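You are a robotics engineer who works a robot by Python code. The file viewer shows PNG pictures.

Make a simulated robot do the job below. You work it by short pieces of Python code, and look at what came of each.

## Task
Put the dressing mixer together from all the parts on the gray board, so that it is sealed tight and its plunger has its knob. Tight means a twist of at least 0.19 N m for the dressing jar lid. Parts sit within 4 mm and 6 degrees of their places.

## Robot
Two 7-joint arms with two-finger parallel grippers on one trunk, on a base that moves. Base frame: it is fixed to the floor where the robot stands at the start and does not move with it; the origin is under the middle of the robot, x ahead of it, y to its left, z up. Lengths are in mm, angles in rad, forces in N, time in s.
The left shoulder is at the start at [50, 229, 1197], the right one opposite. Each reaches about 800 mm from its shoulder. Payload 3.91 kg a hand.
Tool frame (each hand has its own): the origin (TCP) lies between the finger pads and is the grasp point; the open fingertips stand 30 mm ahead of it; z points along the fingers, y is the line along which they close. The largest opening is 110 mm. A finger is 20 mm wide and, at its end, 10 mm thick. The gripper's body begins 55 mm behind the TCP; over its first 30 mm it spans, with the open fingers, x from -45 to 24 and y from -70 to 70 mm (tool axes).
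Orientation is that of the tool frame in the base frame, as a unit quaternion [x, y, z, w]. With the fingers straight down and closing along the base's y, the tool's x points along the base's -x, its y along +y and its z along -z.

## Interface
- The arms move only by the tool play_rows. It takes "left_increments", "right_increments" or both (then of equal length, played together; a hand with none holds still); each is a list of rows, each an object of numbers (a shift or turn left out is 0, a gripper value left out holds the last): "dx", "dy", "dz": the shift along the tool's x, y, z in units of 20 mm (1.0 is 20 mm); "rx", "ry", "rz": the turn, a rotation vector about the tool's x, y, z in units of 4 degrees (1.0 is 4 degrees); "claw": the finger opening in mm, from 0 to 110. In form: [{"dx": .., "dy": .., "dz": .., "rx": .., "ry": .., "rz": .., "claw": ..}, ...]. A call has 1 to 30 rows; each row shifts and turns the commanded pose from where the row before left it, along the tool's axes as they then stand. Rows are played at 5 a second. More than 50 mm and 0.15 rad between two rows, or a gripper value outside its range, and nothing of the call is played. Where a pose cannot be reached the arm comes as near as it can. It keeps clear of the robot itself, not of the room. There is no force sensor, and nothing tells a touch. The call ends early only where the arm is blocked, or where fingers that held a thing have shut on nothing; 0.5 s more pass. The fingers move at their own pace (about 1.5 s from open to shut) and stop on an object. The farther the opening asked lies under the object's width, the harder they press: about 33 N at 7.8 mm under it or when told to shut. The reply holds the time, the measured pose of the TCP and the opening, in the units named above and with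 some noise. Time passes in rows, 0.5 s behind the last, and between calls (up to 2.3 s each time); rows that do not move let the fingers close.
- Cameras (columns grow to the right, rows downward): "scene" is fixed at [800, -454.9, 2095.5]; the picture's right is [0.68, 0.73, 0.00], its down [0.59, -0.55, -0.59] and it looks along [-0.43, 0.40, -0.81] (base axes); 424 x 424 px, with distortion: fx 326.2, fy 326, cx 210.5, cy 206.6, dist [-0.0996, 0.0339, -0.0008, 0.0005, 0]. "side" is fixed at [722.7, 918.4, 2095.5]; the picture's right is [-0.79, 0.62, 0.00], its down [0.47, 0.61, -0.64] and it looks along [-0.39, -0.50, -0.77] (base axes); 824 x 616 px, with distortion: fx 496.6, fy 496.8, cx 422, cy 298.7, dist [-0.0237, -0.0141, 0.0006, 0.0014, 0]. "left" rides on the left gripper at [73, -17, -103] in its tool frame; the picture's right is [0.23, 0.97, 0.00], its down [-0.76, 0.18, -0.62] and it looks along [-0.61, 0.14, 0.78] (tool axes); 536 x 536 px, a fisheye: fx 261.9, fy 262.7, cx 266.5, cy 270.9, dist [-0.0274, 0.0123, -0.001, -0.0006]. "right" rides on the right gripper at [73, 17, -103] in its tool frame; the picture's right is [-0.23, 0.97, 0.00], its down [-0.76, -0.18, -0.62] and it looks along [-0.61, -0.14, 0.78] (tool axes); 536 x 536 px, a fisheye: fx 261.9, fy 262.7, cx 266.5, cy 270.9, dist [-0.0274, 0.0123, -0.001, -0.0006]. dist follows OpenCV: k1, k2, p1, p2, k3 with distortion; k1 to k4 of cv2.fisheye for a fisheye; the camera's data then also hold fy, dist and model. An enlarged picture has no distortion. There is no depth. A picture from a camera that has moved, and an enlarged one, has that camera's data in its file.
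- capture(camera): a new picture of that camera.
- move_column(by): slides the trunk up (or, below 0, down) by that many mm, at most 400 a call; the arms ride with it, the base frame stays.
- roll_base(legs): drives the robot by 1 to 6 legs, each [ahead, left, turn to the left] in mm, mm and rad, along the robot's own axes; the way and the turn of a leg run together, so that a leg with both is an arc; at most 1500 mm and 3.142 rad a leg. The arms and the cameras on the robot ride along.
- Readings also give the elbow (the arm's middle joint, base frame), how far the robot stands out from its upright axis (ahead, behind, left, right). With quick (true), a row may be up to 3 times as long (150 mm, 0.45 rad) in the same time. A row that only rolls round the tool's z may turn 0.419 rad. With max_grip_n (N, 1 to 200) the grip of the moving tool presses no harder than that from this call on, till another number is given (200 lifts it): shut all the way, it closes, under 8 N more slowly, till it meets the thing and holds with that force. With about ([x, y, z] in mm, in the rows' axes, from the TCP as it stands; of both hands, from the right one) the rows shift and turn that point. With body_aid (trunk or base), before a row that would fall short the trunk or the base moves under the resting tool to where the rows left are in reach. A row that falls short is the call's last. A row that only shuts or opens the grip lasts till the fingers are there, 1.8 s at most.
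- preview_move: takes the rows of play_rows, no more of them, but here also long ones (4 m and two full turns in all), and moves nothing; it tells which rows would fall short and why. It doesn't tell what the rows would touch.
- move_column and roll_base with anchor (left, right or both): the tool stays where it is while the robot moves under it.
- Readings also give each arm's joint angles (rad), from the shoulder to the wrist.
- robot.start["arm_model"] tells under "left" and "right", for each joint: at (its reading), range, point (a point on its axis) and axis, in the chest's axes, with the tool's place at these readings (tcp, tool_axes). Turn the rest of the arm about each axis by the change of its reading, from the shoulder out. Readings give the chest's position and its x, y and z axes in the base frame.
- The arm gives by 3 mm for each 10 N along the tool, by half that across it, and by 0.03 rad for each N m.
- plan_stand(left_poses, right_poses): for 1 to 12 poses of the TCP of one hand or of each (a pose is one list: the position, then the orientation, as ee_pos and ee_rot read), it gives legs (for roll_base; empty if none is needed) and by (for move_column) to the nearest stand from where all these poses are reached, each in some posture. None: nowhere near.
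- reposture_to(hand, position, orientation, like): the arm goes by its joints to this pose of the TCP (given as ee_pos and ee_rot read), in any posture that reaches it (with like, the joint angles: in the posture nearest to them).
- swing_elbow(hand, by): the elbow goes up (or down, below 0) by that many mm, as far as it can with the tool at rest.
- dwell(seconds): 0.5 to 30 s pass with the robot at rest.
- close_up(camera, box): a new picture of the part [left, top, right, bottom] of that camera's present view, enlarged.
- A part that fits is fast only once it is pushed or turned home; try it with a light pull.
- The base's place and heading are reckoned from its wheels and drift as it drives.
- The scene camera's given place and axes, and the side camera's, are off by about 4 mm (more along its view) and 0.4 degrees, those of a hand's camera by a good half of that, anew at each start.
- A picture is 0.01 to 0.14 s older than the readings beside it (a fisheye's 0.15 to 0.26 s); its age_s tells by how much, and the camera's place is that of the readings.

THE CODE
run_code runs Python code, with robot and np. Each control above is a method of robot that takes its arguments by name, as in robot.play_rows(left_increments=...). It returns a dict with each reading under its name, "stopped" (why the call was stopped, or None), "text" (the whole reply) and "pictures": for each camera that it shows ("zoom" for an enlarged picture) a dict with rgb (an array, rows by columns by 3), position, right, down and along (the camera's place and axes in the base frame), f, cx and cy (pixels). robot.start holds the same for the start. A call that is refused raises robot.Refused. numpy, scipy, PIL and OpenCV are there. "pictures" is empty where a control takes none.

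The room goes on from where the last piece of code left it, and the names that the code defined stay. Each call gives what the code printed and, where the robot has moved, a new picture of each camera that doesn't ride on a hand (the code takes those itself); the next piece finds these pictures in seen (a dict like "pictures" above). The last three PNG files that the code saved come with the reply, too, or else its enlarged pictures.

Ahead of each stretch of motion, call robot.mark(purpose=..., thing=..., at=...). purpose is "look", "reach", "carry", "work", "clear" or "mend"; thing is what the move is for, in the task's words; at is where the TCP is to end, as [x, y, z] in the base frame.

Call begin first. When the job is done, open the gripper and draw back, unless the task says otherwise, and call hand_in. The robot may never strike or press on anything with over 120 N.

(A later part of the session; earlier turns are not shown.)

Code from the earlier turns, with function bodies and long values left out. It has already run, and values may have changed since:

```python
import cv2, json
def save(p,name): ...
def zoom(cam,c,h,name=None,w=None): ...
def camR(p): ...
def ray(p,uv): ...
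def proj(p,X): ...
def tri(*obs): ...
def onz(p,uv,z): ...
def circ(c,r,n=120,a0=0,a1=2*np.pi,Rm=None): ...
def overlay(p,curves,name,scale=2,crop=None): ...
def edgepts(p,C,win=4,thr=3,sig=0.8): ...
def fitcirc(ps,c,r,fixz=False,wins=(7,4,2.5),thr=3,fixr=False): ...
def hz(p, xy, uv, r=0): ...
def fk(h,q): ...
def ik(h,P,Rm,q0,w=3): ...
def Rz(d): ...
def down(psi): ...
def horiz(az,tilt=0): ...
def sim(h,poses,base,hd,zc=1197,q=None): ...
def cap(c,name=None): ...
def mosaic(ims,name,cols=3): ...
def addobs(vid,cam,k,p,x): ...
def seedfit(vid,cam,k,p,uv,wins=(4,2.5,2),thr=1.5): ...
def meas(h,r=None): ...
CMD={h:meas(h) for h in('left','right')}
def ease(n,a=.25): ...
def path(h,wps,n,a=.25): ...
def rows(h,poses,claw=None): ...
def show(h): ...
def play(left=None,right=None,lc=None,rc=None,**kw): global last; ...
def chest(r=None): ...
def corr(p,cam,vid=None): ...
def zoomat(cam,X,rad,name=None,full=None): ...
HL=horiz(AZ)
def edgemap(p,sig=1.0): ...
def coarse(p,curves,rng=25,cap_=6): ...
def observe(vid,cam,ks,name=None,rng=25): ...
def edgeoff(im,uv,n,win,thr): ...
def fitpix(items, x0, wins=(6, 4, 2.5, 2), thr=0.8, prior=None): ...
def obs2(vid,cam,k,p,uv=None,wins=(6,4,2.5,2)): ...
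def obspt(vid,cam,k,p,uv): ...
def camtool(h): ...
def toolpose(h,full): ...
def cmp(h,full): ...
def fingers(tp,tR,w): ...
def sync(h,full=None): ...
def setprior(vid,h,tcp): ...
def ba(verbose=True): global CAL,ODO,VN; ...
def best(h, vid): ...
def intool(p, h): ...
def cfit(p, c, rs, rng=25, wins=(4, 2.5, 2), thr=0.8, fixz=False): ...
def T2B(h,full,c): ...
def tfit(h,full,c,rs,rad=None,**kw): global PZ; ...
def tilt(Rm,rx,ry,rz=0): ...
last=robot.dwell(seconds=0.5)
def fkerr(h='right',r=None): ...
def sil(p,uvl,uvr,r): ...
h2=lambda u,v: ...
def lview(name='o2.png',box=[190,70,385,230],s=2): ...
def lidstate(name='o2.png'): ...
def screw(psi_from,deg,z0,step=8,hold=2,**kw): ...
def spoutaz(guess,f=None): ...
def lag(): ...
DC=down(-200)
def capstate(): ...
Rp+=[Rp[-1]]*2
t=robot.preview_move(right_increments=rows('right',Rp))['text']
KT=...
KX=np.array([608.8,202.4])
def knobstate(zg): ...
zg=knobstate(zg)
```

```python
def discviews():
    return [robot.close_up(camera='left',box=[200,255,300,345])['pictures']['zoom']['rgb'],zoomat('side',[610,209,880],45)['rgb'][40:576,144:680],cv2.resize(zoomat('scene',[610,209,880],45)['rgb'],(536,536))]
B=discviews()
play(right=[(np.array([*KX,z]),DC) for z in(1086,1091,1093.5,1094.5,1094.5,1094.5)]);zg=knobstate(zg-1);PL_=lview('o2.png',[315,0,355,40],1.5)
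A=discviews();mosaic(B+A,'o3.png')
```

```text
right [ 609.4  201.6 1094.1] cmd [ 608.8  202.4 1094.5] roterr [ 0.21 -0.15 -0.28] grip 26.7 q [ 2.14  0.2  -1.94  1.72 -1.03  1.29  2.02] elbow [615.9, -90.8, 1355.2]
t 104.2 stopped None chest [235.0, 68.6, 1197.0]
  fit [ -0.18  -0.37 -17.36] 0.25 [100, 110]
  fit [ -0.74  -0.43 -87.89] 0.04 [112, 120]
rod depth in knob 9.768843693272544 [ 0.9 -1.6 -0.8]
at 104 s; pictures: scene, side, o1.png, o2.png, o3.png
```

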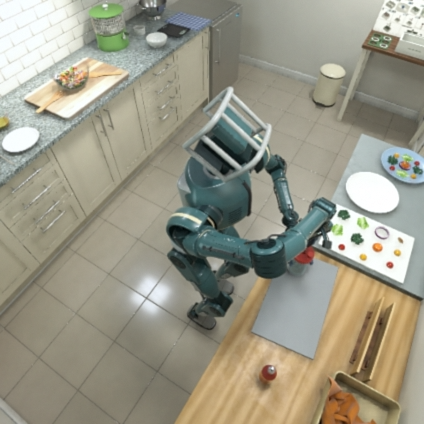

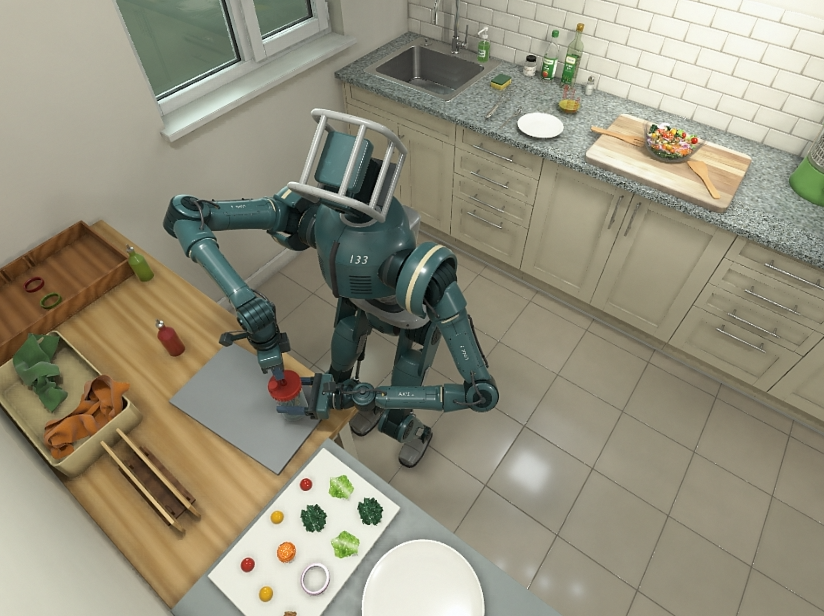

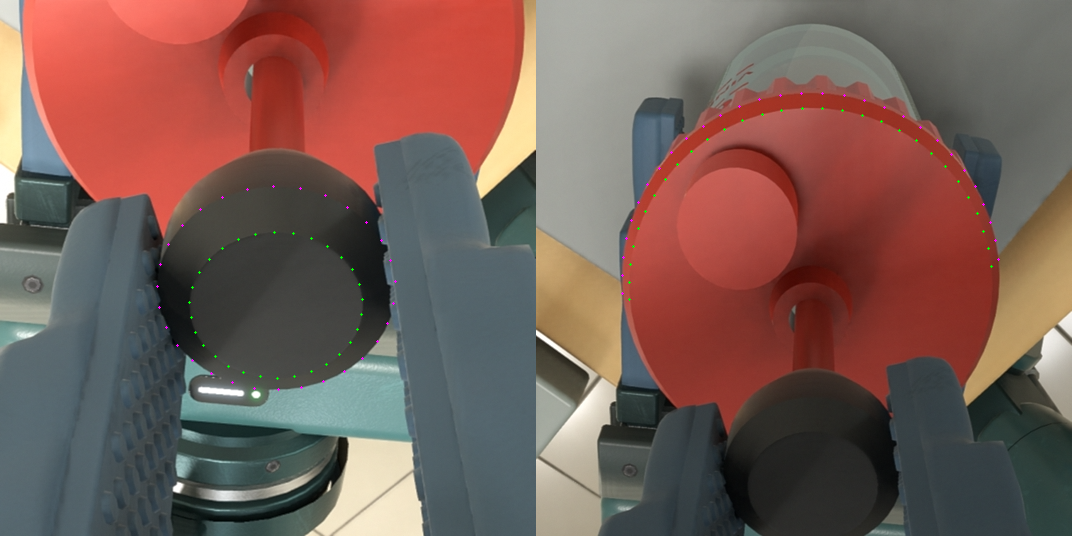

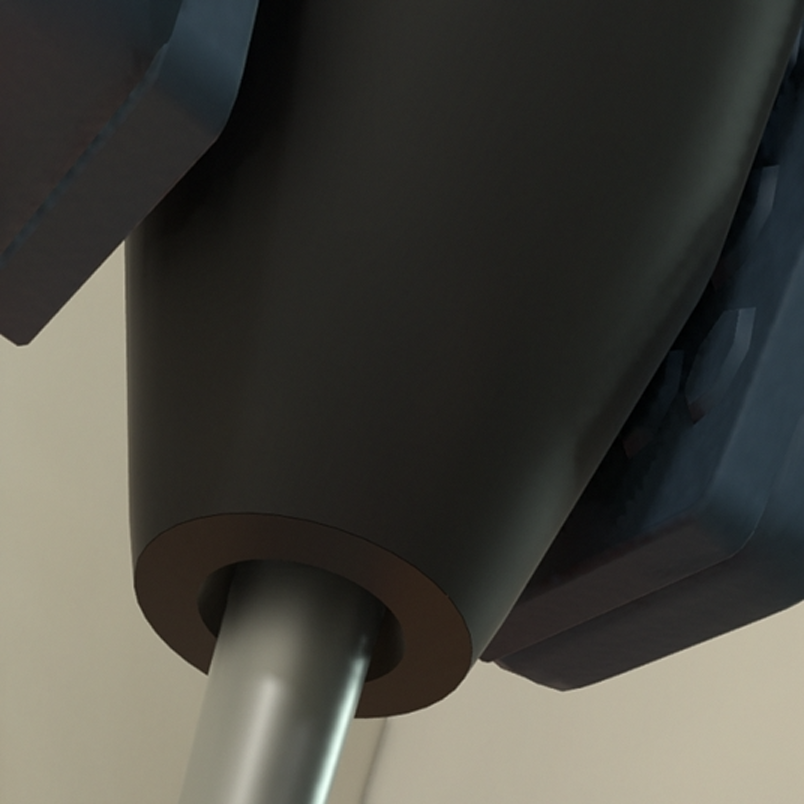

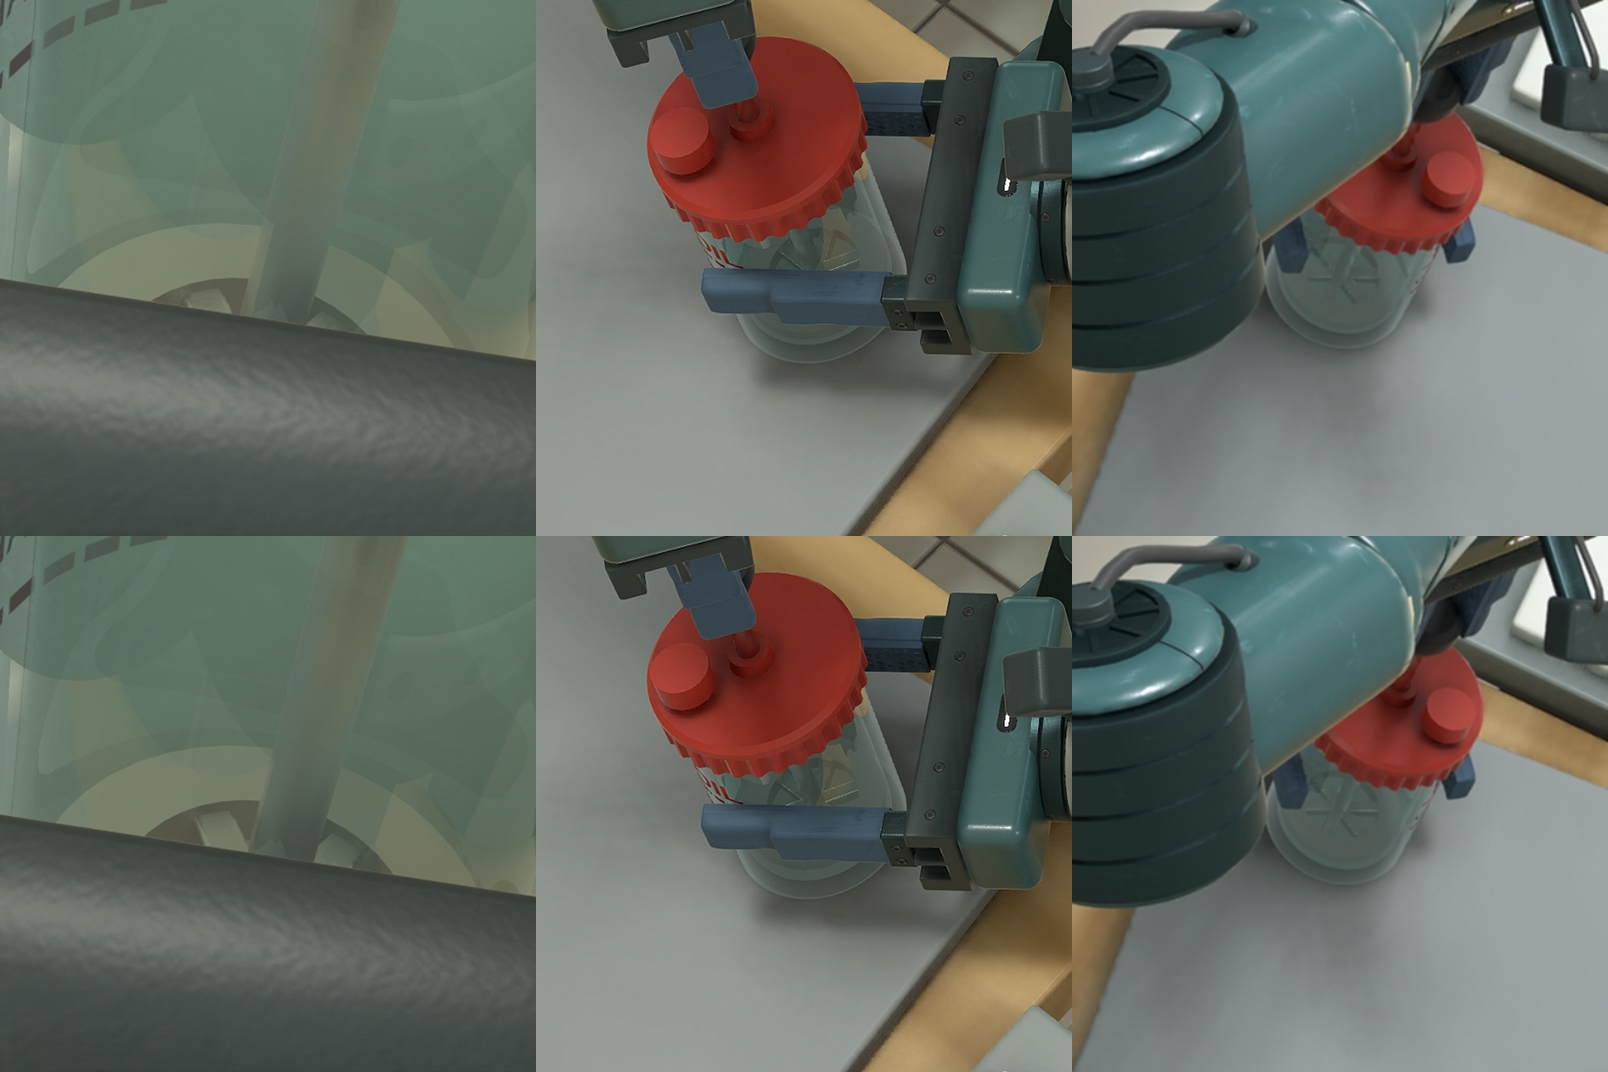

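```python
play(right=[(np.array([*KX,z]),DC) for z in(1092,1090.6)])
robot.mark(purpose='clear',thing='dressing mixer',at=[640,100,1200])
play([CMD['left']]*3,[CMD['right']]*3,lc=104,rc=60)
Lp=path('left',[(CMD['left'][0]-112*HL[:,2]+[0,0,8],HL)],11)
Rp=path('right',[([611,196,1140],DC),([640,100,1200],DC)],11)
t=robot.preview_move(left_increments=rows('left',Lp),right_increments=rows('right',Rp))['text'];print(t)
if 'every row' in t and last['left_grip_width']>85 and last['right_grip_width']>40:
    play(Lp,Rp)
    f=cap('left');zoomat('left',[611,202,975],110,'o1',f)
    ps=corr(zoomat('side',[610,208,975],95,'o2'),'side');zoomat('scene',[680,120,880],260,'o3')
    l1,_=cfit(ps,[611,202.4,1003.7],[(40.8,0),(38.8,3,20,140)],rng=12,fixz=True)
    k1,_=cfit(ps,[611,202,1071.4],[(14,0),(10,3)],rng=12,fixz=True);c1,_=cfit(ps,[637,200.8,1025.1],[(11,0)],rng=8,fixz=True)
```

```text
right [ 610.6  201.7 1090. ] cmd [ 608.8  202.4 1090.6] roterr [ 0.21 -0.15 -0.28] grip 26.7 q [ 2.14  0.19 -1.94  1.72 -1.04  1.28  2.02] elbow [616.9, -90.0, 1353.4]
t 104.9 stopped None chest [234.9, 68.5, 1197.1]
left [605.3 207.  946.3] cmd [605.2 207.  946.3] roterr [-0.17 -0.46  0.16] grip 103.7 q [ 0.23  0.71 -0.92  2.04 -0.84  0.03 -1.7 ] elbow [215.9, 504.3, 960.1]
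right [ 609.1  201.3 1089.5] cmd [ 608.8  202.4 1090.6] roterr [ 0.09 -0.13 -0.28] grip 59.3 q [ 2.14  0.19 -1.94  1.72 -1.04  1.28  2.02] elbow [617.4, -90.3, 1357.5]
t 106.0 stopped None chest [234.9, 68.5, 1197.0]
every row is in reach
left [517.1 277.9 954.4] cmd [519.4 279.  954.3] roterr [ 0.12 -0.39  0.23] grip 103.7 q [-0.33  0.85 -0.38  2.22 -0.75  0.32 -1.83] elbow [93.1, 501.6, 990.3]
right [ 638.5   97.1 1197.9] cmd [ 640.  100. 1200.] roterr [ 0.21 -0.15 -0.28] grip 59.3 q [ 2.31  0.53 -1.86  1.79 -0.94  1.56  1.84] elbow [601.2, -199.5, 1378.8]
t 108.7 stopped None chest [234.9, 68.5, 1197.0]
  fit [ 611.03  202.26 1003.7 ] 0.0 [110, 120]
  fit [ 610.6   200.95 1071.4 ] 0.0 [111, 103]
  fit [ 636.92  200.7  1025.1 ] 0.0 [105]
at 109 s; pictures: scene, side, o1.png, o2.png, o3.png
```

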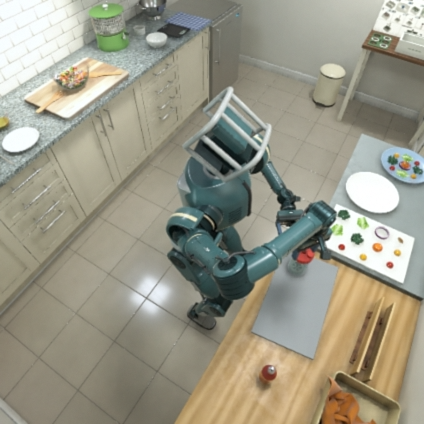

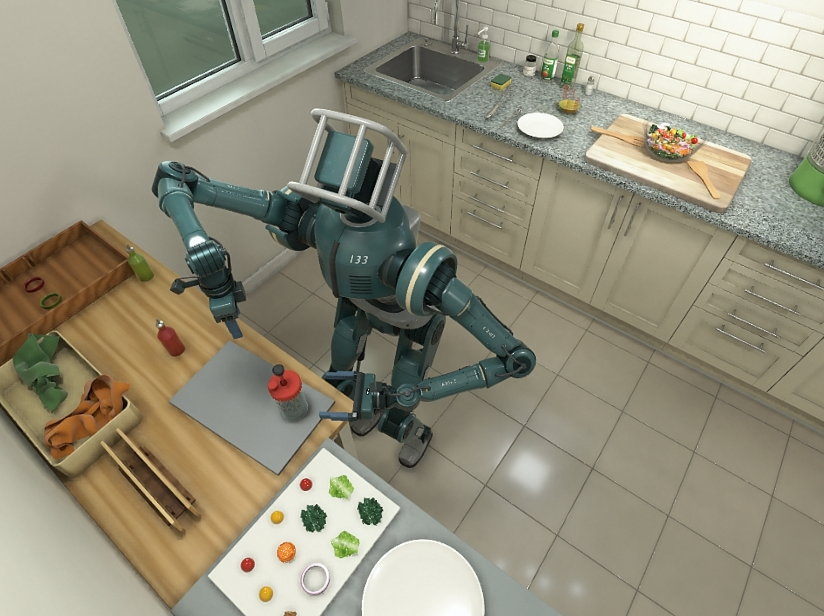

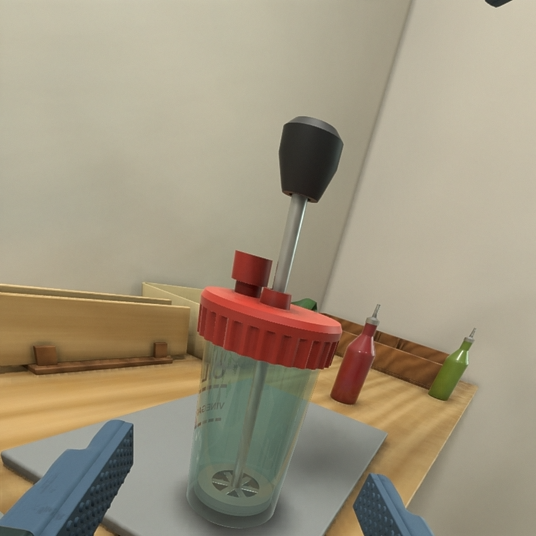

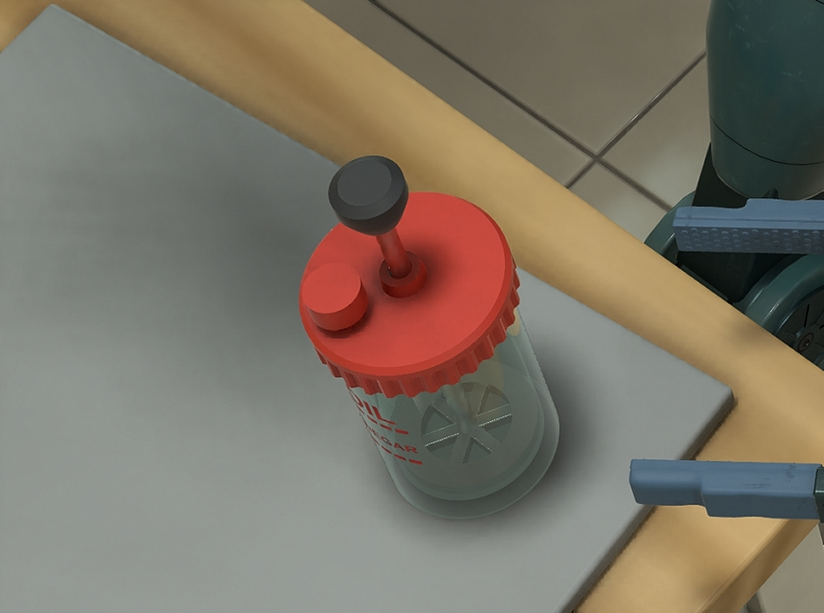

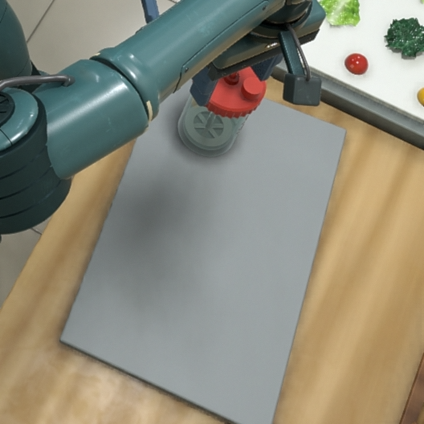

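Request:
hand_in()

```text
Handed in.
```

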